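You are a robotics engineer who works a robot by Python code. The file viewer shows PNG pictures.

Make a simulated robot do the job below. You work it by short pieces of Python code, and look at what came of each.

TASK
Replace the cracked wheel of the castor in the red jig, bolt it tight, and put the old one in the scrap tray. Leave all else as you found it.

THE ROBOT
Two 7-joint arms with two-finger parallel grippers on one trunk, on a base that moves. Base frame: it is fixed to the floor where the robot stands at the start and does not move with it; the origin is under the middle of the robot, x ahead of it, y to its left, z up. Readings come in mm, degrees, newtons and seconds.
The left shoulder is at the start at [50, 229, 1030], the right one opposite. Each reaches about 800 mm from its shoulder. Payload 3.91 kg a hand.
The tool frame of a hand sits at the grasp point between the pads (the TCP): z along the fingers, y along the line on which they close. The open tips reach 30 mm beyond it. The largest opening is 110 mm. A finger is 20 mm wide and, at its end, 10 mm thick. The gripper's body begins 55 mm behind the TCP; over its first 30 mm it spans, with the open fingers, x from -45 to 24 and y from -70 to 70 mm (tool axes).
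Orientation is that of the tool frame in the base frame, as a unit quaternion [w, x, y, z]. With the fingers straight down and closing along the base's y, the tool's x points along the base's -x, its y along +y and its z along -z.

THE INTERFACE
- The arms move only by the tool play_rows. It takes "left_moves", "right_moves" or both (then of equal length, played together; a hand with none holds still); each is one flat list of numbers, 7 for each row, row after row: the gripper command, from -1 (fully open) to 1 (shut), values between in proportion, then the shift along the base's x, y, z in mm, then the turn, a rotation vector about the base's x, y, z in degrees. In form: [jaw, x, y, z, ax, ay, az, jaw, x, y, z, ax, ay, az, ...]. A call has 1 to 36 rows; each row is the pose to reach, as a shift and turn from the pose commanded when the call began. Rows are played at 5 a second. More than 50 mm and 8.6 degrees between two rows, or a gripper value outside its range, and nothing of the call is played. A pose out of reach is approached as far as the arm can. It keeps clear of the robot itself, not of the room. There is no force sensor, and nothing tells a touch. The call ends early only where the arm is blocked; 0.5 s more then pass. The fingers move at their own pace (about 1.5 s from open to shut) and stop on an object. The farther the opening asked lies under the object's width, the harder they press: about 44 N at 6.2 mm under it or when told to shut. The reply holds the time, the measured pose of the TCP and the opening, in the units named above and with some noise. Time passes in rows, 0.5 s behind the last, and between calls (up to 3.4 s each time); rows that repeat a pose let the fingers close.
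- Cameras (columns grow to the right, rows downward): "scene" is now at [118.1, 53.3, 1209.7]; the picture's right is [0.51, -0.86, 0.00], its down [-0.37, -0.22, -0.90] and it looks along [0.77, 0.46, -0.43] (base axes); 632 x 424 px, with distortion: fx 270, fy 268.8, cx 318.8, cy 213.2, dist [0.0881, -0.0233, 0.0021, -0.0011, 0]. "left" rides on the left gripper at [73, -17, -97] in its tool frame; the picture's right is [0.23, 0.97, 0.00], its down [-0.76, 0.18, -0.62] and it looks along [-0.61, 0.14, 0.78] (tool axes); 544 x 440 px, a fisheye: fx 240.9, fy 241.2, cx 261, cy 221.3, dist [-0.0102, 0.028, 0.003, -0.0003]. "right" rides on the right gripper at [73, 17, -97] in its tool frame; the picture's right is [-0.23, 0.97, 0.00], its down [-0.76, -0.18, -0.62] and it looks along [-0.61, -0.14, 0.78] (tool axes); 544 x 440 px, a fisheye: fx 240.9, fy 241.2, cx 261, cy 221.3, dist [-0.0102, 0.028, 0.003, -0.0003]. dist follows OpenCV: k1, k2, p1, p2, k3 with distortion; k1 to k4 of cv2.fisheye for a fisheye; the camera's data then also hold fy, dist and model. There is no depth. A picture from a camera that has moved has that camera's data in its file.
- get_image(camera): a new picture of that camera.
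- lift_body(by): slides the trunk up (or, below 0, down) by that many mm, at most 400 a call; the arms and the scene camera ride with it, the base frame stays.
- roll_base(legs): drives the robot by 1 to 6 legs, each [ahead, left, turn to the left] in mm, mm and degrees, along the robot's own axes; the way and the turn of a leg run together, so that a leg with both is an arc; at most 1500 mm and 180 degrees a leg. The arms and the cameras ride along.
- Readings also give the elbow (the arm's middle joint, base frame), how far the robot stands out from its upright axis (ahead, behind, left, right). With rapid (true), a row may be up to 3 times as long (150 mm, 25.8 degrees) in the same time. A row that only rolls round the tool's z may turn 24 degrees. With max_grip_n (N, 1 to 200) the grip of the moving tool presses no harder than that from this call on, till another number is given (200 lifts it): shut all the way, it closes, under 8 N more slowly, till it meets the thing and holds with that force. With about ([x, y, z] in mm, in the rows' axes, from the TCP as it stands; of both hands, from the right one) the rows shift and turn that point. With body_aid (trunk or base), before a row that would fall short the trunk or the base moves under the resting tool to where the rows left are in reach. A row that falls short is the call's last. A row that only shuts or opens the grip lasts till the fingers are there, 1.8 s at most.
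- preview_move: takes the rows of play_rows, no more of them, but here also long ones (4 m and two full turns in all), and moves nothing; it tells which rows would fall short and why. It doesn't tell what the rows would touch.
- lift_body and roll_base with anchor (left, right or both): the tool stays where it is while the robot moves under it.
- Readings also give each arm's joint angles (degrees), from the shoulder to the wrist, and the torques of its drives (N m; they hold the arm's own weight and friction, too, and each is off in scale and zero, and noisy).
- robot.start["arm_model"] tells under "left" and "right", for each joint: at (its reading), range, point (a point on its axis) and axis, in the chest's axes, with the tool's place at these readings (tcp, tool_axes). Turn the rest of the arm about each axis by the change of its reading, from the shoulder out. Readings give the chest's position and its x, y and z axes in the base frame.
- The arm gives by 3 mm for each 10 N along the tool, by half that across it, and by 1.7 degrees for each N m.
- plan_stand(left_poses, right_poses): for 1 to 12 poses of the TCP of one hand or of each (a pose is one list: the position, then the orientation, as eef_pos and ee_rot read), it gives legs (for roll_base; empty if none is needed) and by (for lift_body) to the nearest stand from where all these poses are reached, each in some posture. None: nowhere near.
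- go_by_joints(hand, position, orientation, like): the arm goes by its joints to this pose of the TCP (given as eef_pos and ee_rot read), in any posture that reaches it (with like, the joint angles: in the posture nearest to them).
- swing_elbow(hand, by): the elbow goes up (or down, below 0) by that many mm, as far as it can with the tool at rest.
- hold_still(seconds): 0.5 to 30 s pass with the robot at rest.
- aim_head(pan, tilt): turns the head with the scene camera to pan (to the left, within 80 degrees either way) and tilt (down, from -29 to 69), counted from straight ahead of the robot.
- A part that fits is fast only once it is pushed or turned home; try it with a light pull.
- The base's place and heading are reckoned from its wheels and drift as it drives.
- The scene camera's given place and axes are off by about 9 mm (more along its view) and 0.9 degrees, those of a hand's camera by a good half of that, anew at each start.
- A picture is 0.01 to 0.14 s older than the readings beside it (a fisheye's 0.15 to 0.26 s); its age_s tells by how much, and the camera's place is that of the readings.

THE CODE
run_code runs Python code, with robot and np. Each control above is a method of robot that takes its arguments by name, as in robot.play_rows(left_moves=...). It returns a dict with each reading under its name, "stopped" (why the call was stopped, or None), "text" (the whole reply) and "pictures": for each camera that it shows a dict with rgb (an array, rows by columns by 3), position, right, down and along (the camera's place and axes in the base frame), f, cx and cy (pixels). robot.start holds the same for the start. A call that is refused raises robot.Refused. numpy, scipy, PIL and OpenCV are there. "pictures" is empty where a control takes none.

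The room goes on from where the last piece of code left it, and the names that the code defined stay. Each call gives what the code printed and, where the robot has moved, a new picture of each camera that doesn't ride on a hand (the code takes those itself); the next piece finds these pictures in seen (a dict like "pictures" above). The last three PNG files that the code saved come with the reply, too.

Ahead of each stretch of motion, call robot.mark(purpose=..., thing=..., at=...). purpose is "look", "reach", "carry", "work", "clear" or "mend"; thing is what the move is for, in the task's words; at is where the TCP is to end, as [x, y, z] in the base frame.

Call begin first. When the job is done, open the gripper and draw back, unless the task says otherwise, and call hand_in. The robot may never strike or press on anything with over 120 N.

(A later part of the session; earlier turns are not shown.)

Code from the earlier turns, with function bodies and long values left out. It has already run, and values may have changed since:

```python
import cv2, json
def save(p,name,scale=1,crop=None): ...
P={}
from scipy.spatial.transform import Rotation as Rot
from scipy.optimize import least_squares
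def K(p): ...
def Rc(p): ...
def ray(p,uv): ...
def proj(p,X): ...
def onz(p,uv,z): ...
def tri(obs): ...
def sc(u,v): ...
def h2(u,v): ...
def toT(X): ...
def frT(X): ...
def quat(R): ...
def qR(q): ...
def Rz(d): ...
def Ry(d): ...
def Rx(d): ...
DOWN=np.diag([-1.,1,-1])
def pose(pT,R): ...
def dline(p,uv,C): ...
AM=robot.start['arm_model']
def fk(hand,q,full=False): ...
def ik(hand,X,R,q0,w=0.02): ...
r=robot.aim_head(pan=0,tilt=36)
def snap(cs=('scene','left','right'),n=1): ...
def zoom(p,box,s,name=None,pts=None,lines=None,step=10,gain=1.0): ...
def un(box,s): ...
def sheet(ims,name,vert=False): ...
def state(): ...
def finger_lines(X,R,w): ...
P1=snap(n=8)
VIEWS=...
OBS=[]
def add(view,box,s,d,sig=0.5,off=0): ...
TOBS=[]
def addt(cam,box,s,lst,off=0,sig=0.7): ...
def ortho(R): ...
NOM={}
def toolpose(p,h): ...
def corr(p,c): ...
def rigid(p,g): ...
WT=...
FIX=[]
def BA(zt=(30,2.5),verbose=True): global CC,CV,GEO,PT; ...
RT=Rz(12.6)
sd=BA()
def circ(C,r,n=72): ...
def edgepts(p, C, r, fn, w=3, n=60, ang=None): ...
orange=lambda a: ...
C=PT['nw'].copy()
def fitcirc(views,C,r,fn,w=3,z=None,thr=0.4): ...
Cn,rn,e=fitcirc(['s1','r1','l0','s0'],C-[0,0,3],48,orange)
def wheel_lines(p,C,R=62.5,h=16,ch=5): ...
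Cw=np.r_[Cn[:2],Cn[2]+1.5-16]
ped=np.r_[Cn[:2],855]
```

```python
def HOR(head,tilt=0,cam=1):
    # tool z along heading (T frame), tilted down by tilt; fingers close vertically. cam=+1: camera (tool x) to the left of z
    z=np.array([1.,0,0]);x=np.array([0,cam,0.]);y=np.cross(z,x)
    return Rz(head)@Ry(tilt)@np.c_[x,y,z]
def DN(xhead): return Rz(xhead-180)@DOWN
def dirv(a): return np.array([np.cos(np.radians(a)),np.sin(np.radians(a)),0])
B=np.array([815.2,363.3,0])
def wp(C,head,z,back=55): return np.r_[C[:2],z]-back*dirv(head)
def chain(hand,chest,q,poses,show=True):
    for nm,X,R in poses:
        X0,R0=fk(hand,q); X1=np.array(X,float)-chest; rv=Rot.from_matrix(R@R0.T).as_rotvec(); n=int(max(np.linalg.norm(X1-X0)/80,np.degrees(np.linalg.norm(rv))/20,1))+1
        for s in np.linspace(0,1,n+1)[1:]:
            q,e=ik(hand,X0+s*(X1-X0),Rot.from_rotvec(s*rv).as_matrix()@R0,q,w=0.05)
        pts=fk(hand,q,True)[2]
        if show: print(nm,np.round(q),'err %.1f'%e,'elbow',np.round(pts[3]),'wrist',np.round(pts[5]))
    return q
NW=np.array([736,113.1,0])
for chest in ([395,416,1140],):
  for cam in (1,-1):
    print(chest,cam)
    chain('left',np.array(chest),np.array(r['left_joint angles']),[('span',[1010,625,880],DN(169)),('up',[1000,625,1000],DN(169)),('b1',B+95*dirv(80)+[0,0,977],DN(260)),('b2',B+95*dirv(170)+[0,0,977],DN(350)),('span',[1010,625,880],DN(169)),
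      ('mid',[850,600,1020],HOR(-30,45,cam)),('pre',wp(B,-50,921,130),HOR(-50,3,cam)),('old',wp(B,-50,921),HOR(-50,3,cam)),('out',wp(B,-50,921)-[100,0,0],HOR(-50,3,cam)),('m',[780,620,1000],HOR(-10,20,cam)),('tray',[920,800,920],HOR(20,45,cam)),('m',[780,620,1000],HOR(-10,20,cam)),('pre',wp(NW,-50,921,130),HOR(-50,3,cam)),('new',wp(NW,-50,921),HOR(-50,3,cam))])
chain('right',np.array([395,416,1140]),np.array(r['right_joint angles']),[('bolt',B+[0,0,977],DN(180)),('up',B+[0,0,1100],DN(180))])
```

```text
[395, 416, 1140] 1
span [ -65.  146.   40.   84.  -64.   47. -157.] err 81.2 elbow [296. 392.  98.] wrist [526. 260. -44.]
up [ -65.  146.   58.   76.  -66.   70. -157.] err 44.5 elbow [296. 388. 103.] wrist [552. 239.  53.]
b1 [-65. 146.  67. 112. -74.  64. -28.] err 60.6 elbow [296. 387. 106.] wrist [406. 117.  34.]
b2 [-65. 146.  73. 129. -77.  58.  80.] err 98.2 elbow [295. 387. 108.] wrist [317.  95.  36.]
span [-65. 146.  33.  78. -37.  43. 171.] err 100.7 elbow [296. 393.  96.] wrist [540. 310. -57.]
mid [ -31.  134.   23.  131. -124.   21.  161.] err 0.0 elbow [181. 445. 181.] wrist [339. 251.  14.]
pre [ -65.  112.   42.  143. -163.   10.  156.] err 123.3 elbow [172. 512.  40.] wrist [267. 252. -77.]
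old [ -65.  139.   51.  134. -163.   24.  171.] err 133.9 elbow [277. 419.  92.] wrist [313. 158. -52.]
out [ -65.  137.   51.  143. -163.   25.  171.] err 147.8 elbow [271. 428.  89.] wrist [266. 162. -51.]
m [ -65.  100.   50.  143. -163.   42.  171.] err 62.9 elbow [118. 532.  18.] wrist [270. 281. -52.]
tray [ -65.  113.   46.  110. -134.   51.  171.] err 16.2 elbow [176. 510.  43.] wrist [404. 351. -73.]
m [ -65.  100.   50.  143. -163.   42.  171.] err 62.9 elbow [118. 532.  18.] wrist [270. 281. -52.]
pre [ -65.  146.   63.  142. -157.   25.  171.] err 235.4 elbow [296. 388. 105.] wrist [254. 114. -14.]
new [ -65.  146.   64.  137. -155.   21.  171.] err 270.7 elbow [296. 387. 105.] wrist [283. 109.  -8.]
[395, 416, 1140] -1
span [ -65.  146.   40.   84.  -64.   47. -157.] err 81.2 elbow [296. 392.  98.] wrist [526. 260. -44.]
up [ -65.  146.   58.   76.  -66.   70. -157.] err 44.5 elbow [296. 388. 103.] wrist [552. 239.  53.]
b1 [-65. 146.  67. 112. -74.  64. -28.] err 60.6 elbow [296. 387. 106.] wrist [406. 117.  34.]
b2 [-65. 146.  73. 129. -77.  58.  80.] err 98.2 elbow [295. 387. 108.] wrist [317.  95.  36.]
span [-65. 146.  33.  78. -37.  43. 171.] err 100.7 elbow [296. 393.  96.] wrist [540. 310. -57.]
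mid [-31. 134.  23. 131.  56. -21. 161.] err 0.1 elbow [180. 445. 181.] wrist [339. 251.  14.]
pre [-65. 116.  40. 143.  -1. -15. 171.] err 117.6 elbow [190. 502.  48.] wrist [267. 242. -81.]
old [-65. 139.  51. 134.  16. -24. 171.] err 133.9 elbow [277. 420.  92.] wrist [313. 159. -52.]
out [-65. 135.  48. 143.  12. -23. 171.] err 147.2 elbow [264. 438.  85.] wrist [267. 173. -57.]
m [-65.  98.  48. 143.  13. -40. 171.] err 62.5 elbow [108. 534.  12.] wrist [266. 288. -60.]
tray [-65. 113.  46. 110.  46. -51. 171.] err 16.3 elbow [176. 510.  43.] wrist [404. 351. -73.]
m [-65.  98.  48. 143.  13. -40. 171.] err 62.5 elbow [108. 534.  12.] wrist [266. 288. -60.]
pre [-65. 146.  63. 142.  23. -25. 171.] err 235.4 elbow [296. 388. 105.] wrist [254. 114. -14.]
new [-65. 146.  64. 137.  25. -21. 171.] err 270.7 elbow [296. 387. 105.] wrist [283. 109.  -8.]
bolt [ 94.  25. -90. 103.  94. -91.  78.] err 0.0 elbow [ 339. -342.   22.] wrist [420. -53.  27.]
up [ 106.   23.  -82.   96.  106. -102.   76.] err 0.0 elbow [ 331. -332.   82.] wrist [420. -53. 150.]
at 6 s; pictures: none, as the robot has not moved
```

```python
for cam in (1,-1):
  for q0 in ([70,50,50,50,-60,80,-100],[70,50,50,50,120,-80,80]):
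    print(cam,q0)
    chest=np.array([395,416,1140])
    q,e=ik('left',np.array([1010,625,880])-chest,DN(169),q0)
    chain('left',chest,q,[('span',[1010,625,880],DN(169)),('b1',B+95*dirv(80)+[0,0,977],DN(260)),('b2',B+95*dirv(170)+[0,0,977],DN(350)),('span',[1010,625,880],DN(169)),
      ('mid',[850,600,1020],HOR(-30,45,cam)),('pre',wp(B,-50,921,130),HOR(-50,3,cam)),('old',wp(B,-50,921),HOR(-50,3,cam)),('out',wp(B,-50,921)-[100,0,0],HOR(-50,3,cam)),('m',[780,620,1000],HOR(-10,20,cam)),('tray',[920,800,920],HOR(20,45,cam)),('m',[780,620,1000],HOR(-10,20,cam)),('pre',wp(NW,-50,921,130),HOR(-50,3,cam)),('new',wp(NW,-50,921),HOR(-50,3,cam))])
```

```text
1 [70, 50, 50, 50, -60, 80, -100]
span [  67.   17.  -49.   50. -129.   99. -169.] err 0.0 elbow [ 332.  305. -105.] wrist [615. 209. -70.]
b1 [  71.   16.  -62.   98. -107.  114.  -27.] err 0.0 elbow [339. 300. -90.] wrist [437.  41.  27.]
b2 [  72.    5.  -69.  110. -102.  114.   88.] err 0.0 elbow [347. 239. -91.] wrist [327. -36.  27.]
span [  61.    5.  -13.   45. -163.  106.  171.] err 21.1 elbow [ 331.  250. -131.] wrist [624. 222. -71.]
mid [  32.   34.  -13.  131. -131.   97.  104.] err 0.0 elbow [ 204.  398. -211.] wrist [339. 251.  14.]
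pre [ -14.   35.  -30.  135. -143.   16.   75.] err 0.1 elbow [   2.  400. -255.] wrist [ 215.  192. -209.]
old [  -3.   21.  -35.  126. -147.   24.   74.] err 0.0 elbow [  49.  328. -294.] wrist [ 263.  135. -209.]
out [ -24.   22.  -37.  138. -157.   20.   70.] err 0.0 elbow [ -53.  334. -274.] wrist [ 163.  135. -209.]
m [  -8.   16.    1.  143. -159.   61.   93.] err 53.5 elbow [  30.  315. -298.] wrist [ 254.  257. -106.]
tray [  18.   36.   -5.  112. -163.   85.  123.] err 0.0 elbow [ 147.  411. -232.] wrist [399. 338. -86.]
m [  -7.   29.   -4.  143. -163.   56.  108.] err 53.5 elbow [  35.  378. -272.] wrist [ 254.  257. -106.]
pre [ -36.  -19.  -50.  114. -162.   21.   34.] err 0.0 elbow [-110.  113. -240.] wrist [ 135.  -58. -209.]
new [ -19.  -22.  -50.   99. -163.   17.   45.] err 17.2 elbow [ -28.   99. -271.] wrist [ 190. -103. -225.]
1 [70, 50, 50, 50, 120, -80, 80]
span [ 67.  17. -49.  50.  51. -99.  11.] err 0.0 elbow [ 332.  305. -105.] wrist [615. 209. -70.]
b1 [  71.   16.  -62.   98.   73. -114.  153.] err 0.0 elbow [339. 300. -90.] wrist [437.  41.  27.]
b2 [  -3.  -22.  -42.  133.  -32. -114.  171.] err 135.2 elbow [  49.  101. -283.] wrist [236.  28. -59.]
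span [  59.  -10.   17.   50.  -20. -107.  -18.] err 0.0 elbow [ 324.  183. -140.] wrist [615. 209. -70.]
mid [  29.    9.    0.  131.   33. -114.  -95.] err 0.2 elbow [ 215.  280. -258.] wrist [339. 251.  14.]
pre [ -27.    0.   -9.  135.   64.  -48. -152.] err 0.1 elbow [ -74.  227. -285.] wrist [ 215.  192. -209.]
old [ -17.   -9.  -15.  126.   52.  -48. -148.] err 0.0 elbow [ -21.  176. -298.] wrist [ 263.  135. -209.]
out [ -38.   -3.  -22.  138.   54.  -40. -156.] err 0.0 elbow [-125.  206. -255.] wrist [ 163.  135. -209.]
m [  -5.  -11.   12.  143.   24.  -71. -115.] err 53.5 elbow [  45.  175. -306.] wrist [ 254.  257. -106.]
tray [ 24.  -1.  21. 112.  -7. -88. -96.] err 0.0 elbow [ 192.  232. -276.] wrist [399. 338. -86.]
m [  -5.   -6.   10.  143.   24.  -70. -111.] err 53.5 elbow [  40.  199. -309.] wrist [ 254.  257. -106.]
pre [ -32.  -16.  -53.  114.    6.  -20. -130.] err 0.0 elbow [ -94.  130. -257.] wrist [ 135.  -58. -209.]
new [ -16.  -22.  -54.  100.  -11.  -19. -106.] err 0.2 elbow [ -18.   98. -273.] wrist [ 184. -115. -209.]
-1 [70, 50, 50, 50, -60, 80, -100]
span [  67.   17.  -49.   50. -129.   99. -169.] err 0.0 elbow [ 332.  305. -105.] wrist [615. 209. -70.]
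b1 [  71.   16.  -62.   98. -107.  114.  -27.] err 0.0 elbow [339. 300. -90.] wrist [437.  41.  27.]
b2 [  72.    5.  -69.  110. -102.  114.   88.] err 0.0 elbow [347. 239. -91.] wrist [327. -36.  27.]
span [  61.    5.  -13.   45. -163.  106.  171.] err 21.1 elbow [ 331.  250. -131.] wrist [624. 222. -71.]
mid [  37.  -22.   46.  120. -163.  114.  171.] err 171.3 elbow [ 237.  126. -226.] wrist [356. 357. -74.]
pre [ -35.  -22.    0.  129. -102.   60.  171.] err 48.3 elbow [ -99.  113. -246.] wrist [ 194.  178. -258.]
old [ -25.  -22.   -8.  118. -106.   51.  171.] err 53.0 elbow [ -53.  110. -268.] wrist [ 248.  123. -267.]
out [ -49.  -22.  -15.  134. -111.   53.  171.] err 27.8 elbow [-152.  108. -203.] wrist [ 146.  127. -236.]
m [ -41.  -22.    1.  141. -101.   21.  171.] err 118.9 elbow [-125.  113. -229.] wrist [ 162.  199. -212.]
tray [  64.  -22.  102.  104. -163.   79.  171.] err 134.1 elbow [ 312.  131. -134.] wrist [ 340.  420. -214.]
m [  96.  -22.  146.  137. -163.  114.  133.] err 152.9 elbow [342. 123.  16.] wrist [ 219.  314. -181.]
pre [  28.  -22.   98.    3. -163.   97.  103.] err 265.3 elbow [ 187.  131. -261.] wrist [ 318.   15. -505.]
new [  38.  -22.   93.    3. -163.   88.  116.] err 264.1 elbow [ 231.  131. -233.] wrist [ 403.   15. -450.]
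-1 [70, 50, 50, 50, 120, -80, 80]
span [ 67.  17. -49.  50.  51. -99.  11.] err 0.0 elbow [ 332.  305. -105.] wrist [615. 209. -70.]
b1 [  71.   16.  -62.   98.   73. -114.  153.] err 0.0 elbow [339. 300. -90.] wrist [437.  41.  27.]
b2 [  -3.  -22.  -42.  133.  -32. -114.  171.] err 135.2 elbow [  49.  101. -283.] wrist [236.  28. -59.]
span [  59.  -10.   17.   50.  -20. -107.  -18.] err 0.0 elbow [ 324.  183. -140.] wrist [615. 209. -70.]
mid [  29.    9.    0.  131.   33. -114.   85.] err 0.2 elbow [ 215.  280. -258.] wrist [339. 251.  14.]
pre [-27.   0.  -9. 135.  64. -48.  28.] err 0.1 elbow [ -74.  226. -285.] wrist [ 215.  192. -209.]
old [-17.  -9. -15. 126.  52. -48.  32.] err 0.0 elbow [ -22.  175. -298.] wrist [ 263.  135. -209.]
out [-38.  -3. -22. 138.  54. -40.  24.] err 0.0 elbow [-126.  206. -255.] wrist [ 163.  135. -209.]
m [ -5. -11.  12. 143.  24. -72.  65.] err 53.5 elbow [  45.  175. -306.] wrist [ 254.  257. -106.]
tray [ 24.  -1.  21. 112.  -7. -88.  84.] err 0.0 elbow [ 192.  232. -276.] wrist [399. 338. -86.]
m [ -5.  -6.  10. 143.  24. -70.  69.] err 53.5 elbow [  40.  199. -309.] wrist [ 254.  257. -106.]
pre [-32. -16. -53. 114.   6. -20.  50.] err 0.0 elbow [ -94.  130. -257.] wrist [ 135.  -58. -209.]
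new [-16. -22. -54. 100. -11. -19.  74.] err 0.2 elbow [ -18.   98. -273.] wrist [ 184. -115. -209.]
at 6 s; pictures: none, as the robot has not moved
```

```python
def ikm(hand,X,R,q0,ez=-30):
    rg=np.array(AM[hand]['range'],float); mid=rg.mean(1); hw=(rg[:,1]-rg[:,0])/2; q0=np.clip(np.array(q0,float),rg[:,0]+1.1,rg[:,1]-1.1)
    def f(q):
        x,r,pts,_=fk(hand,q,True); return np.r_[x-X,Rot.from_matrix(r@R.T).as_rotvec()*200,0.6*((q-mid)/hw)**3,0.003*(pts[3][2]-ez)]
    s=least_squares(f,q0,bounds=(rg[:,0]+1,rg[:,1]-1),max_nfev=80)
    return s.x,np.linalg.norm(s.fun[:6])
def chain2(hand,chest,q,poses):
    for nm,X,R in poses:
        X0,R0=fk(hand,q); X1=np.array(X,float)-chest; rv=Rot.from_matrix(R@R0.T).as_rotvec(); n=int(max(np.linalg.norm(X1-X0)/150,np.degrees(np.linalg.norm(rv))/35,1))+1
        for s in np.linspace(0,1,n+1)[1:]:
            q,e=ikm(hand,X0+s*(X1-X0),Rot.from_rotvec(s*rv).as_matrix()@R0,q)
        pts=fk(hand,q,True)[2]
        print(nm,np.round(q),'err %.1f'%e,'elbow',np.round(pts[3]+chest),'wrist',np.round(pts[5]+chest))
    return q
for chest in ([385,416,1080],):
  for cam,q0 in ((1,[70,50,-50,50,-120,80,-160]),(-1,[70,50,-50,50,60,-80,10]),(1,[70,50,-50,50,60,-80,10])):
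    print(cam,q0); chest=np.array(chest); H=-75
    q,e=ikm('left',np.array([1010,625,880])-chest,DN(169),q0)
    chain2('left',chest,q,[('span',[1010,625,880],DN(169)),('b1',B+95*dirv(60)+[0,0,977],DN(240)),('b2',B+95*dirv(130)+[0,0,977],DN(310)),('b1',B+95*dirv(60)+[0,0,977],DN(240)),('span',[1010,625,880],DN(169)),
      ('mid',[850,560,1020],HOR(-75,45,cam)),('pre',wp(B,H,921,130),HOR(H,3,cam)),('old',wp(B,H,921,62),HOR(H,3,cam)),('out',wp(B,H,921,62)-[100,0,0],HOR(H,3,cam)),('m',[800,600,1000],HOR(-50,20,cam)),('tray',[930,820,920],HOR(-10,45,cam)),('m',[800,600,1000],HOR(-50,20,cam)),('pre',wp(NW,H,921,130),HOR(H,3,cam)),('new',wp(NW,H,921,62),HOR(H,3,cam))])
```

```text
1 [70, 50, -50, 50, -120, 80, -160]
span [  90.   21.  -92.   47.  -89.   88. -165.] err 0.0 elbow [ 731.  738. 1078.] wrist [1010.  625. 1070.]
b1 [ 99.  17. -87.  84. -82.  97. -52.] err 0.0 elbow [ 734.  714. 1128.] wrist [ 863.  446. 1167.]
b2 [ 99.  20. -83. 108. -79.  97.  39.] err 0.0 elbow [ 729.  733. 1129.] wrist [ 754.  436. 1167.]
b1 [ 99.  17. -87.  84. -82.  97. -52.] err 0.0 elbow [ 734.  714. 1128.] wrist [ 863.  446. 1167.]
span [  90.   21.  -92.   47.  -89.   88. -165.] err 0.0 elbow [ 731.  738. 1078.] wrist [1010.  625. 1070.]
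mid [ 136.   39. -146.  104. -163.  -34. -171.] err 88.3 elbow [ 618.  832. 1247.] wrist [ 837.  669. 1122.]
pre [ 124.   50. -135.  127. -163.   -6. -171.] err 122.7 elbow [ 616.  875. 1184.] wrist [ 740.  635. 1052.]
old [ 115.   39. -125.  122. -163.    2. -171.] err 112.4 elbow [ 667.  829. 1173.] wrist [ 755.  572. 1046.]
out [ 118.   41. -123.  143. -163.   21. -171.] err 114.6 elbow [ 657.  836. 1185.] wrist [ 650.  562. 1060.]
m [ 141.   62. -146.  139. -163.   20. -171.] err 71.3 elbow [ 544.  914. 1190.] wrist [ 686.  671. 1085.]
tray [ 121.   67. -146.  105. -163.   23. -171.] err 78.0 elbow [ 555.  927. 1133.] wrist [793. 810. 990.]
m [ 141.   62. -146.  139. -163.   20. -171.] err 71.3 elbow [ 544.  914. 1190.] wrist [ 686.  671. 1085.]
pre [ 104.    5. -109.  121. -163.   37. -171.] err 89.7 elbow [ 738.  654. 1148.] wrist [ 648.  391. 1035.]
new [ 102.   -5. -109.  107. -163.   33. -171.] err 82.2 elbow [ 736.  598. 1138.] wrist [ 667.  328. 1025.]
-1 [70, 50, -50, 50, 60, -80, 10]
span [ 88.  21. -87.  47.  87. -90.  15.] err 0.0 elbow [ 731.  738. 1069.] wrist [1010.  625. 1070.]
b1 [ 98.  17. -85.  84.  97. -98. 128.] err 0.0 elbow [ 735.  714. 1123.] wrist [ 863.  446. 1167.]
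b2 [ 152.   -3. -143.  108.  163.  -49.  171.] err 19.4 elbow [ 593.  618. 1346.] wrist [ 762.  446. 1167.]
b1 [ 98.  17. -85.  84.  97. -98. 128.] err 0.0 elbow [ 735.  714. 1123.] wrist [ 863.  446. 1167.]
span [ 88.  21. -87.  47.  87. -90.  15.] err 0.0 elbow [ 731.  738. 1069.] wrist [1010.  625. 1070.]
mid [ 77.  56. -60. 108. 108. -70.  65.] err 0.0 elbow [ 620.  892. 1048.] wrist [ 815.  690. 1154.]
pre [ 28.  57. -48. 121. 133. -24.  14.] err 0.0 elbow [532. 896. 925.] wrist [732. 672. 931.]
old [ 44.  48. -65. 118. 124. -14.  24.] err 0.0 elbow [594. 863. 926.] wrist [750. 606. 931.]
out [ 40.  56. -73. 136.  46.  -4.  96.] err 0.0 elbow [559. 893. 940.] wrist [650. 606. 931.]
m [ 32.  83. -33. 136.  87. -24.  89.] err 0.0 elbow [ 475.  951. 1047.] wrist [ 685.  737. 1065.]
tray [ 56.  77. -55. 102.  71. -49. 107.] err 0.0 elbow [ 514.  943. 1041.] wrist [ 798.  843. 1054.]
m [ 32.  83. -33. 136.  87. -24.  89.] err 0.0 elbow [ 475.  951. 1047.] wrist [ 685.  737. 1065.]
pre [ 48.  17. -83. 119.  -2. -25. 141.] err 0.0 elbow [660. 718. 879.] wrist [653. 422. 931.]
new [ 50.   5. -83. 105.  -1. -24. 140.] err 0.0 elbow [673. 653. 881.] wrist [671. 356. 931.]
1 [70, 50, -50, 50, 60, -80, 10]
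span [ 88.  21. -87.  47.  87. -90.  15.] err 0.0 elbow [ 731.  738. 1069.] wrist [1010.  625. 1070.]
b1 [ 98.  17. -85.  84.  97. -98. 128.] err 0.0 elbow [ 735.  714. 1123.] wrist [ 863.  446. 1167.]
b2 [ 152.   -3. -143.  108.  163.  -49.  171.] err 19.4 elbow [ 593.  618. 1346.] wrist [ 762.  446. 1167.]
b1 [ 98.  17. -85.  84.  97. -98. 128.] err 0.0 elbow [ 735.  714. 1123.] wrist [ 863.  446. 1167.]
span [ 88.  21. -87.  47.  87. -90.  15.] err 0.0 elbow [ 731.  738. 1069.] wrist [1010.  625. 1070.]
mid [  76.   56.  -58.  108.  107.  -70. -114.] err 0.0 elbow [ 621.  891. 1044.] wrist [ 815.  690. 1154.]
pre [  19.   51.  -36.  121.  120.  -31. -155.] err 0.0 elbow [517. 879. 893.] wrist [732. 672. 931.]
old [  37.   46.  -57.  118.  113.  -19. -147.] err 0.0 elbow [583. 855. 905.] wrist [750. 606. 931.]
out [ 48.  57. -82. 136. -40.  -3.   5.] err 0.0 elbow [573. 896. 960.] wrist [650. 606. 931.]
m [ 34.  83. -35. 136.  87. -23. -91.] err 0.0 elbow [ 475.  951. 1049.] wrist [ 685.  737. 1065.]
tray [ 59.  77. -59. 102.  71. -49. -72.] err 0.0 elbow [ 514.  943. 1045.] wrist [ 798.  843. 1054.]
m [ 34.  83. -35. 136.  87. -23. -91.] err 0.0 elbow [ 475.  951. 1049.] wrist [ 685.  737. 1065.]
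pre [  78.   14. -110.  119.  -36.  -36.   19.] err 0.0 elbow [ 732.  701. 1009.] wrist [653. 422. 931.]
new [  77.    3. -107.  105.  -33.  -33.   20.] err 0.0 elbow [ 737.  640. 1005.] wrist [671. 356. 931.]
at 6 s; pictures: none, as the robot has not moved
```

```python
robot.mark(purpose='reach',thing='spanner',at=list(frT([705,764,1234])))
r=robot.roll_base(legs=[[57,0,0]]); print(r['stopped'])
r=robot.lift_body(by=80); print(r['text'])
P2=snap(n=6)
save(P2['scene'],'s.png',2);save(P2['left'],'l.png',2);save(P2['right'],'r.png',2)
chest=toT(r['chest position']);print(chest)
qa=np.array(r['left_joint angles']); qb,e=ikm('left',np.array([1000,630,990])-chest,DN(169),[90,21,-92,47,-89,88,-165]); print(qb,e)
for s in np.linspace(0,1,9):
    X,R,pts,_=fk('left',qa+s*(qb-qa),True); print(X+chest,R[:,2],pts[3]+chest)
```

```text
None
time: 8.6
left_eef_pos: [523.7, 900.3, 1232.1]
left_ee_rot: [0.0, -0.109, 0.994, 0.001]
left_width: 110.0
left_joint angles: [-1.0, 127.6, 33.9, 97.8, -45.2, 109.9, -151.8]
left_joint torques: [5.46, 7.72, 4.42, -3.69, 0.02, 0.09, -0.01]
left_elbow: [252.8, 960.0, 1306.1]
right_eef_pos: [675.2, 636.0, 1218.3]
right_ee_rot: [0.0, -0.109, 0.994, 0.0]
right_width: 110.0
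right_joint angles: [121.2, -3.5, -75.4, 59.2, 112.7, -115.1, 71.8]
right_joint torques: [10.21, 3.62, 4.18, -1.65, 0.16, -0.04, -0.06]
right_elbow: [630.3, 370.7, 1274.2]
trunk travel left (down, up): [-330.0, 173.0]
robot x, y, heading: [288.9, 488.4, 12.5]
stands out: [457.0, 295.0, 541.0, 295.0]
chest position: [286.4, 490.1, 1109.3]
chest axes: [[0.9761, 0.2172, -0.0001], [-0.2172, 0.9761, -0.0001], [0.0001, 0.0001, 1.0]]
head pan, tilt: [0.0, 36.0]
[ 386.4  415.8 1109.3]
[  96.9   23.5  -89.5   50.8  -87.1   96.6 -163.5] 0.0030935938974188722
[ 707.4  765.  1232.4] [ 0. -0. -1.] [ 456.5  883.6 1307. ]
[ 711.1  854.1 1204.9] [ 0.1 -0.2 -1. ] [ 428.8  924.1 1245.1]
[ 725.3  911.5 1143.2] [ 0.2 -0.4 -0.9] [ 429.6  948.3 1175.2]
[ 760.6  923.9 1066.9] [ 0.2 -0.5 -0.8] [ 459.4  954.6 1110.8]
[813.2 891.  999. ] [ 0.1 -0.6 -0.8] [ 512.5  942.7 1064.5]
[870.7 825.6 954.9] [-0.  -0.6 -0.8] [ 578.4  913.5 1044.8]
[921.7 748.5 939. ] [-0.1 -0.5 -0.9] [ 643.9  869.4 1054.6]
[963.5 679.5 949.9] [-0.1 -0.3 -0.9] [ 696.5  813.7 1090.6]
[1000.  630.  990.] [ 0. -0. -1.] [ 726.6  749.9 1144.7]
at 9 s; pictures: scene, s.png, l.png, r.png
```

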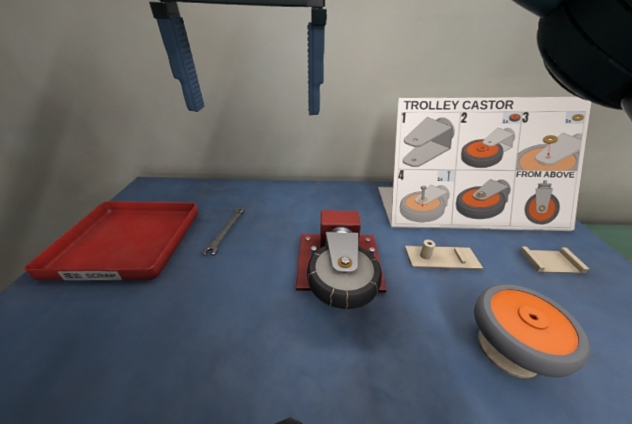

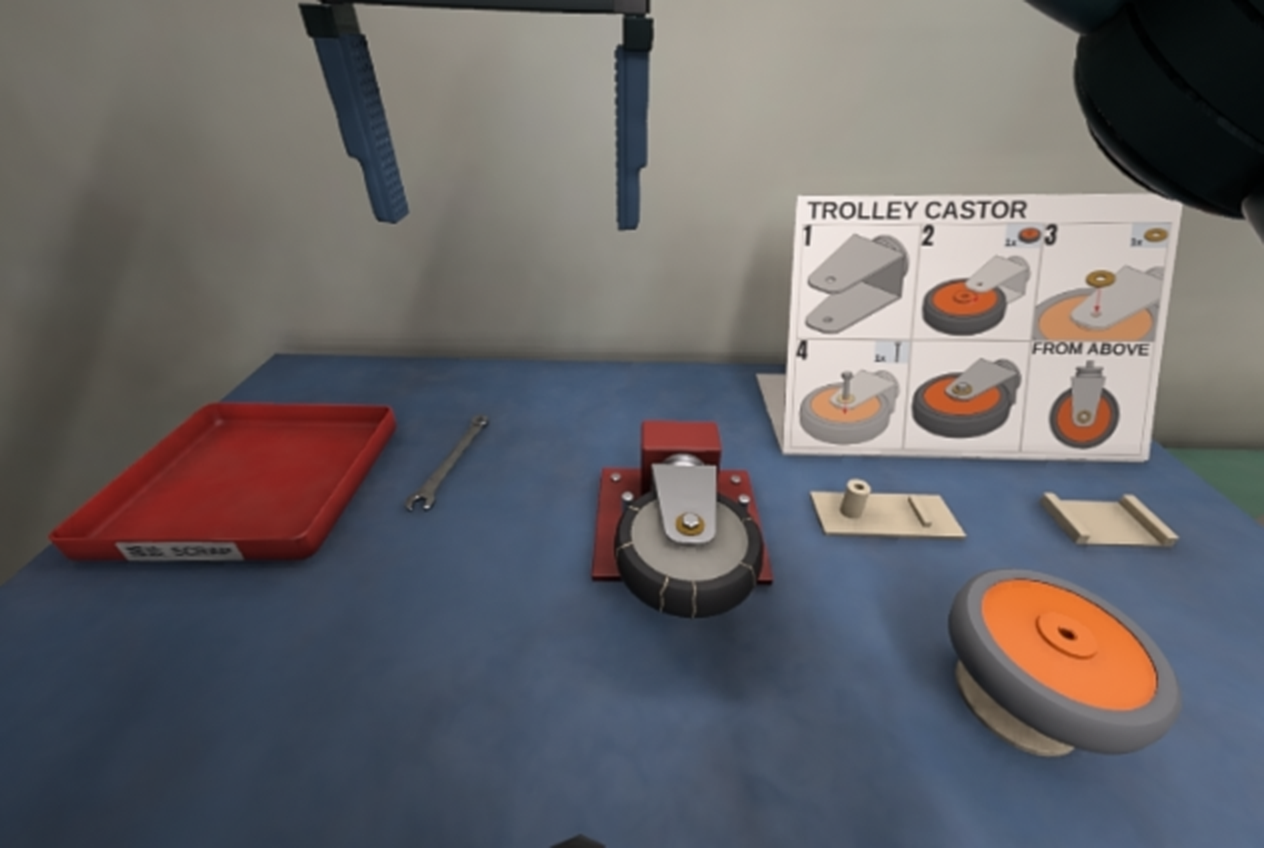

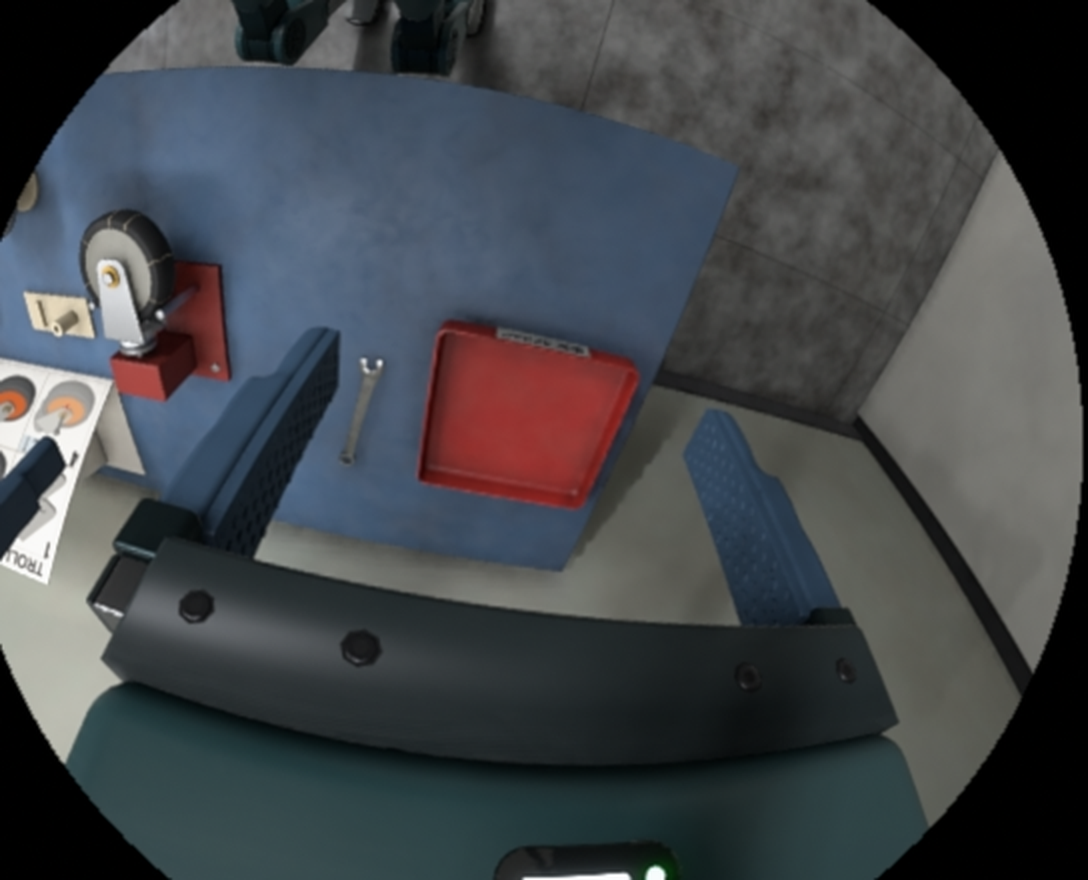

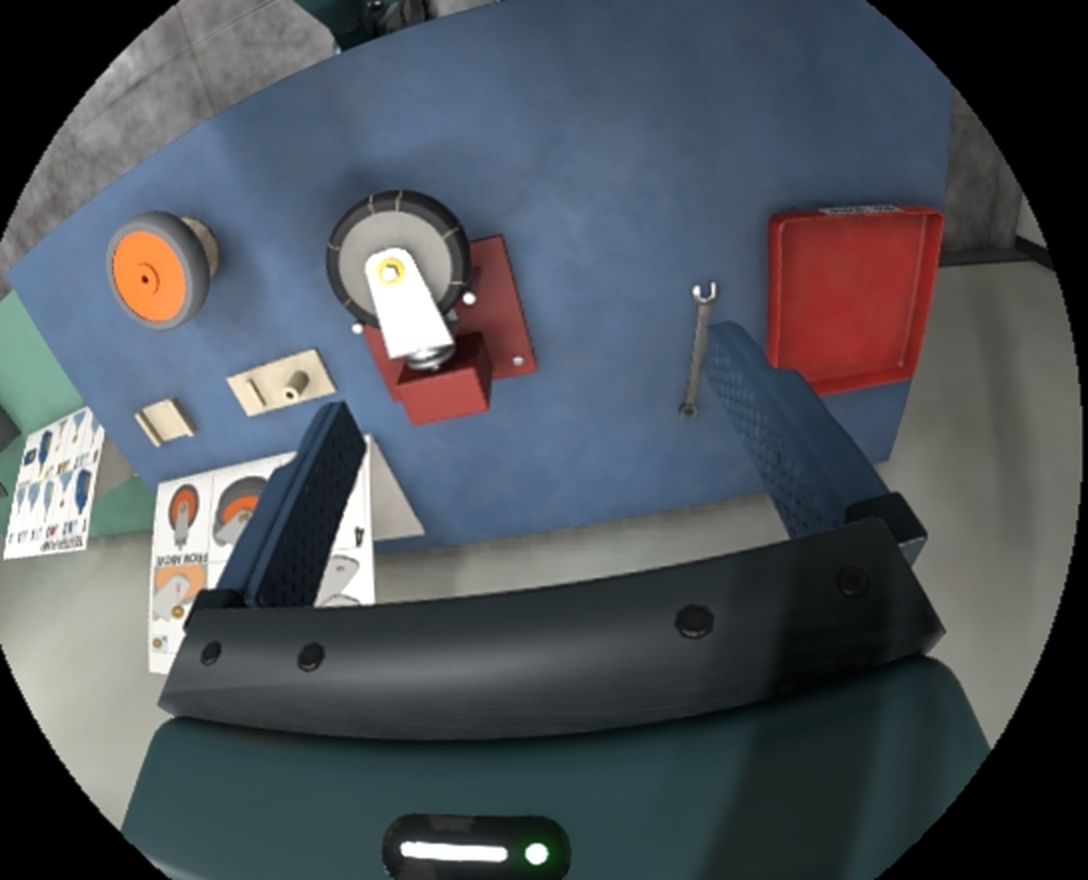

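```python
def rows_for(X0,R0,path):
    out=[]
    for jaw,X,R in path:
        out+=[float(jaw)]+list(map(float,X-X0))+list(map(float,np.degrees(Rot.from_matrix(R@R0.T).as_rotvec())))
    return out
X0=np.array(r['left_eef_pos']);R0=qR(r['left_ee_rot'])
print(robot.preview_move(left_moves=rows_for(X0,R0,[(-1,frT([1000,630,990]),RT@DN(169)),(-1,frT([1010,625,880]),RT@DN(169))]))['text'])
Q={c:corr(P2[c],CC[c]) for c in P2}
allp=np.array(list(PT.values()))
zoom(Q['scene'],(285,200,405,315),9,'s.png',pts=proj(Q['scene'],allp))
zoom(Q['right'],(155,85,285,220),8,'r.png',pts=proj(Q['right'],allp))
zoom(Q['left'],(0,95,125,210),9,'l.png',pts=proj(Q['left'],allp))
```

```text
left hand would fall short: row 1, 2 (row 1: joint 1, 2 at its end (1 is at the shoulder); short by 69.0 mm and 2.0 degrees; another posture of the arm reaches the last pose; with body_aid the robot looks for a place from which the rows are in reach)
at 9 s; pictures: scene, s.png, r.png, l.png
```

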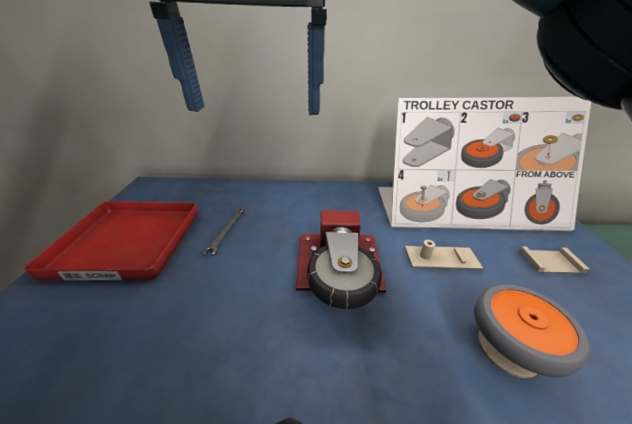

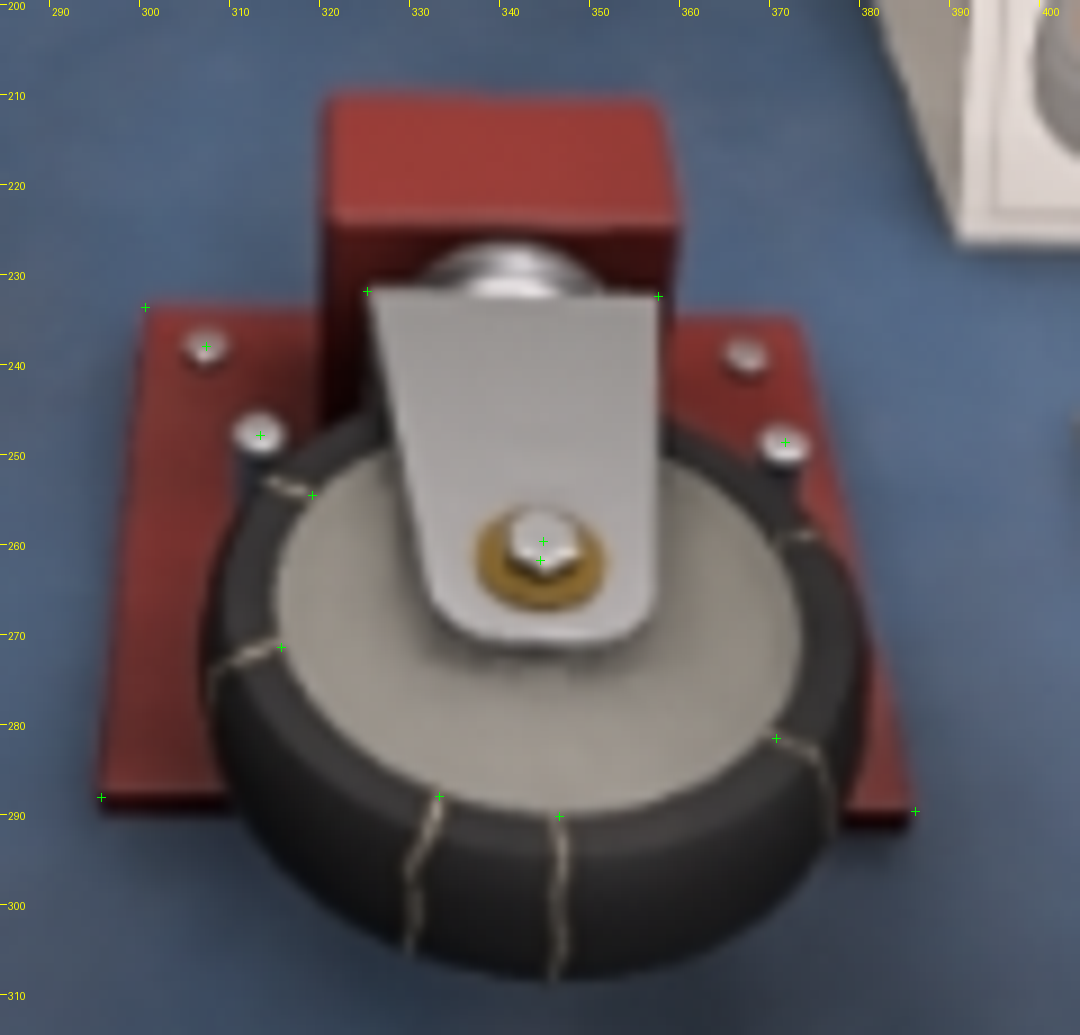

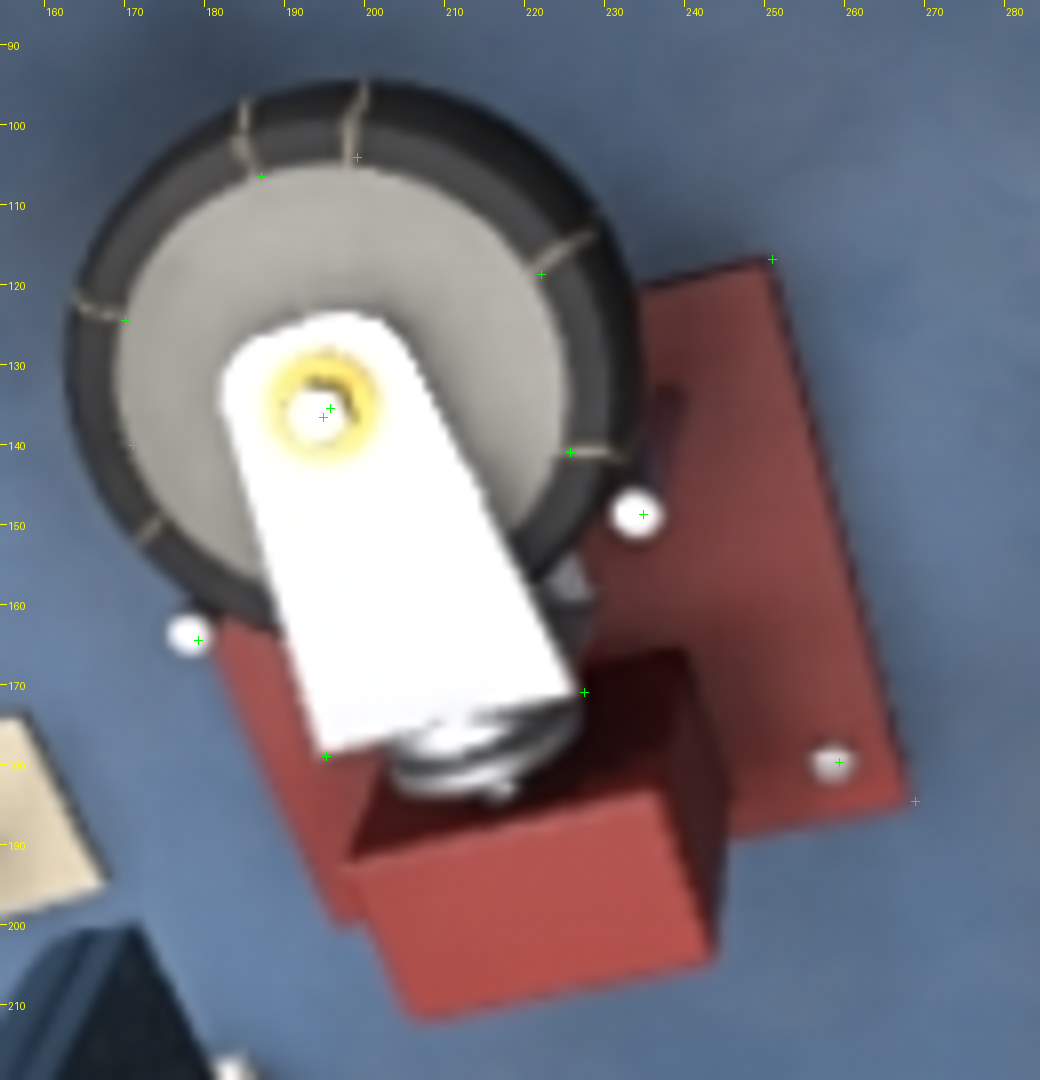

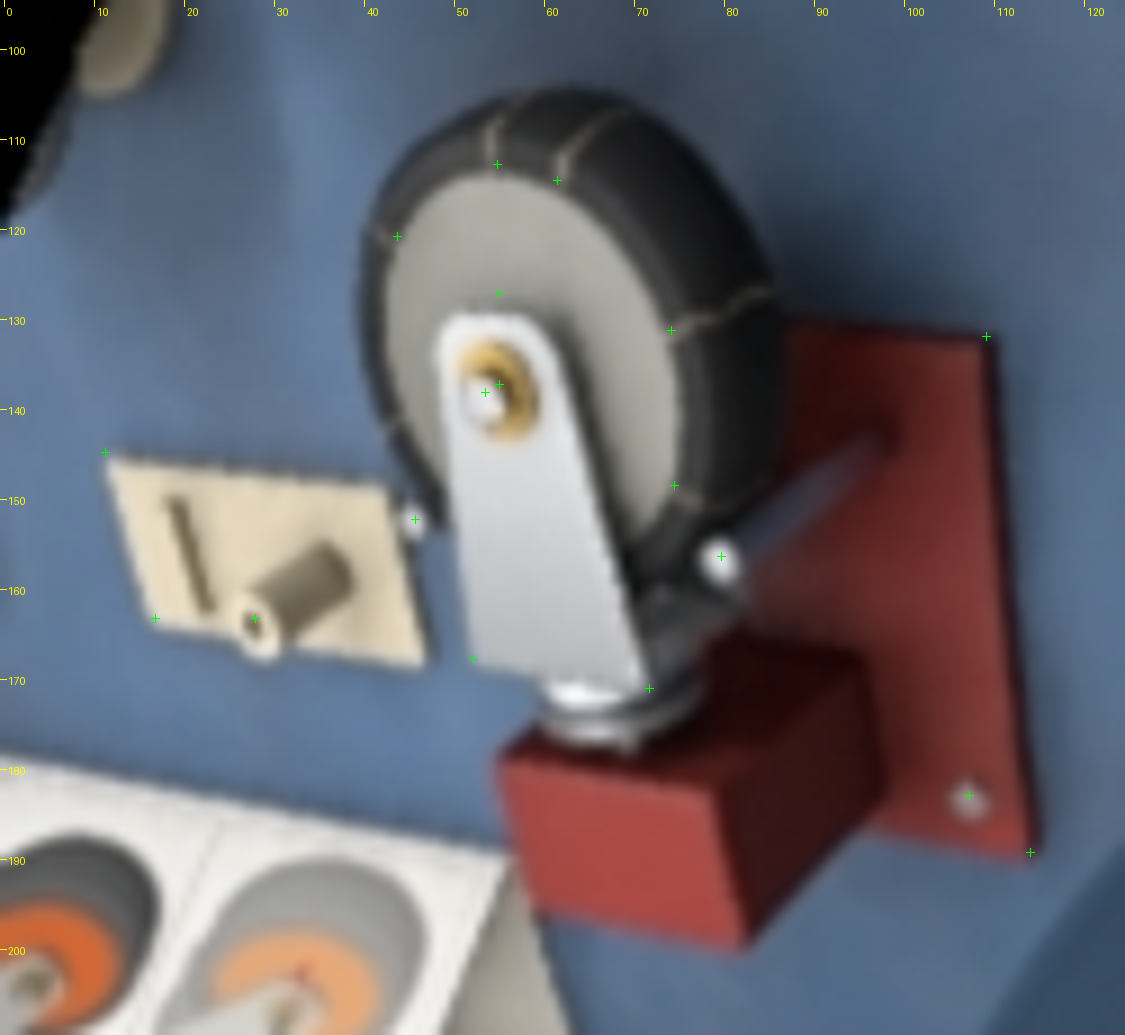

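```python
for k,c in (('s2','scene'),('l2','left'),('r2','right')): VIEWS[k]=(P2[c],c,1)
add('s2',(285,200),9,dict(forkBL=(368,288),forkBR=(660,297),pinL=(260,434),pinR=(785,444),bolt=(543,540),washer=(540,560),scrL=(206,345),scrR=(746,355),plFL=(98,793),plFR=(914,809),plBL=(143,305),cA=(279,648),cB=(438,795),cC=(560,816),cD=(776,737),cE=(311,494)))
add('r2',(155,85),8,dict(forkBL=(577,692),forkBR=(320,756),pinL=(637,513),pinR=(189,635),bolt=(316,415),washer=(324,406),scrL=(832,763),plFL=(765,259),plBL=(908,806),cA=(532,270),cB=(349,165),cC=(254,176),cD=(121,318),cE=(564,452)))
add('l2',(0,95),9,dict(forkBL=(647,692),forkBR=(473,664),pinL=(720,559),pinR=(414,520),bolt=(484,398),washer=(498,390),scrL=(968,801),plFL=(986,340),plBL=(1028,860),tube=(253,625),hFR=(105,458),hBR=(150,626)))
chest=toT(r['chest position'])
Xt=np.array([1000,630,1005.]); qb,e=ikm('left',Xt-chest,DN(169),qb); print(qb,e)
robot.mark(purpose='reach',thing='spanner',at=list(frT([1000,626,880])))
CMD={'right':(np.array(r['right_eef_pos']),RT@DOWN)}
JAW={'left':-1,'right':-1}
r=robot.go_by_joints(hand='left',position=list(frT(Xt)),orientation=quat(RT@DN(169)),like=list(qb))
CMD['left']=(frT(Xt),RT@DN(169))
print(r['text'])
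P3=snap(('left',),6); save(P3['left'],'l.png',2)
```

```text
[  98.3   23.   -89.2   49.7  -86.8   98.  -163.9] 0.0032589673079922808
time: 13.1
left_eef_pos: [838.1, 832.5, 1004.5]
left_ee_rot: [0.001, -0.015, 1.0, 0.002]
left_width: 110.0
left_joint angles: [97.2, 23.1, -87.3, 49.8, -88.5, 98.4, -163.9]
left_joint torques: [16.84, -0.46, 4.97, 0.31, -0.1, -0.05, 0.06]
left_elbow: [545.8, 890.3, 1150.6]
right_eef_pos: [675.0, 636.2, 1218.8]
right_ee_rot: [0.0, -0.109, 0.994, 0.0]
right_width: 110.0
right_joint angles: [121.2, -3.2, -75.9, 59.7, 113.0, -114.6, 72.0]
right_joint torques: [9.96, 4.22, 4.23, -1.49, 0.07, -0.02, 0.0]
right_elbow: [628.4, 369.8, 1276.4]
trunk travel left (down, up): [-330.0, 173.0]
robot x, y, heading: [288.9, 488.4, 12.5]
stands out: [661.0, 295.0, 393.0, 295.0]
chest position: [285.3, 489.0, 1112.6]
chest axes: [[0.9761, 0.2172, 0.0], [-0.2172, 0.9761, -0.0001], [0.0, 0.0001, 1.0]]
head pan, tilt: [0.0, 36.0]
at 13 s; pictures: scene, l.png
```

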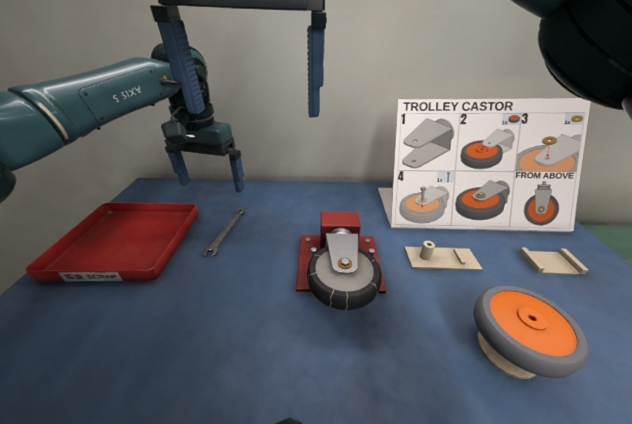

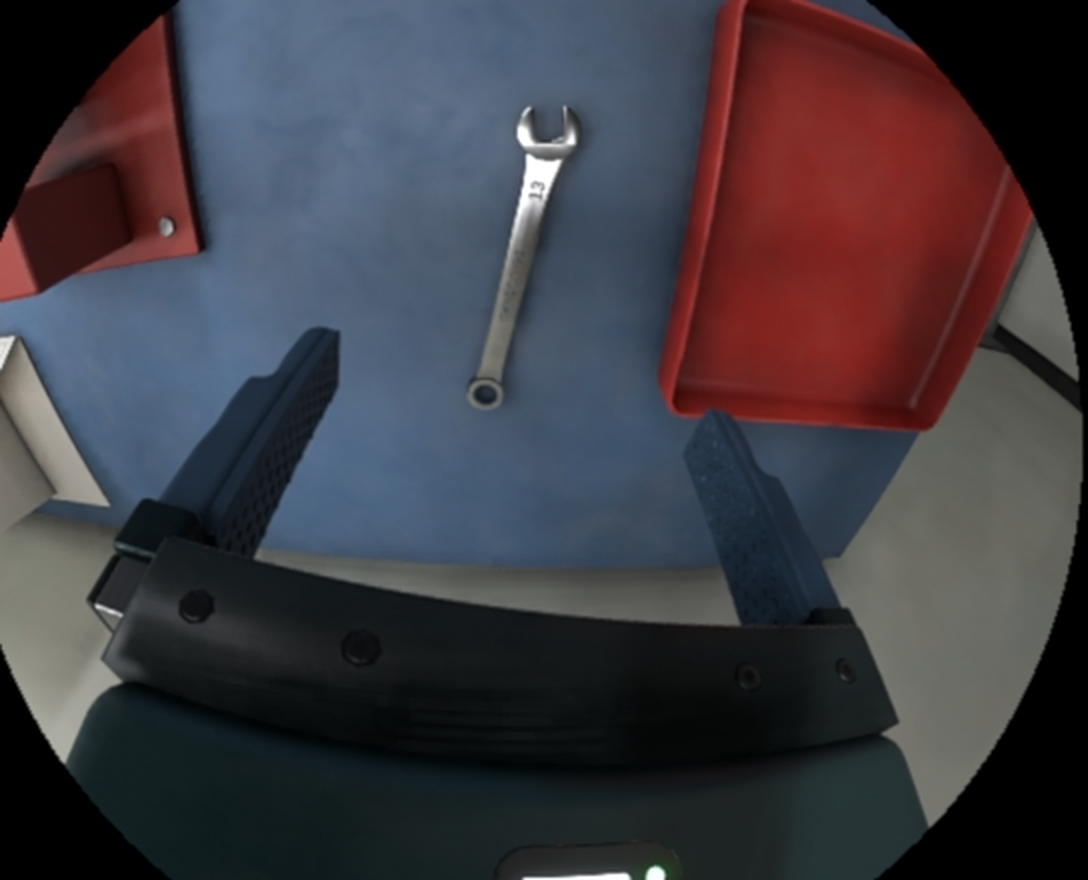

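```python
P3=snap(('left','scene','right'),6)
Q={c:corr(P3[c],CC[c]) for c in P3}
sheet([zoom(Q['left'],(220,45,300,215),6,pts=proj(Q['left'],allp)),zoom(Q['left'],(40,90,125,170),8,pts=proj(Q['left'],allp))],'l.png')
sheet([zoom(Q['scene'],(195,200,255,265),10,pts=proj(Q['scene'],allp)),zoom(Q['scene'],(160,120,255,200),8,lines=[proj(Q['scene'],l) for l in finger_lines(*toolpose(P3['left'],'left'),110)])],'s.png')
```

```text
at 13 s; pictures: l.png, s.png
```

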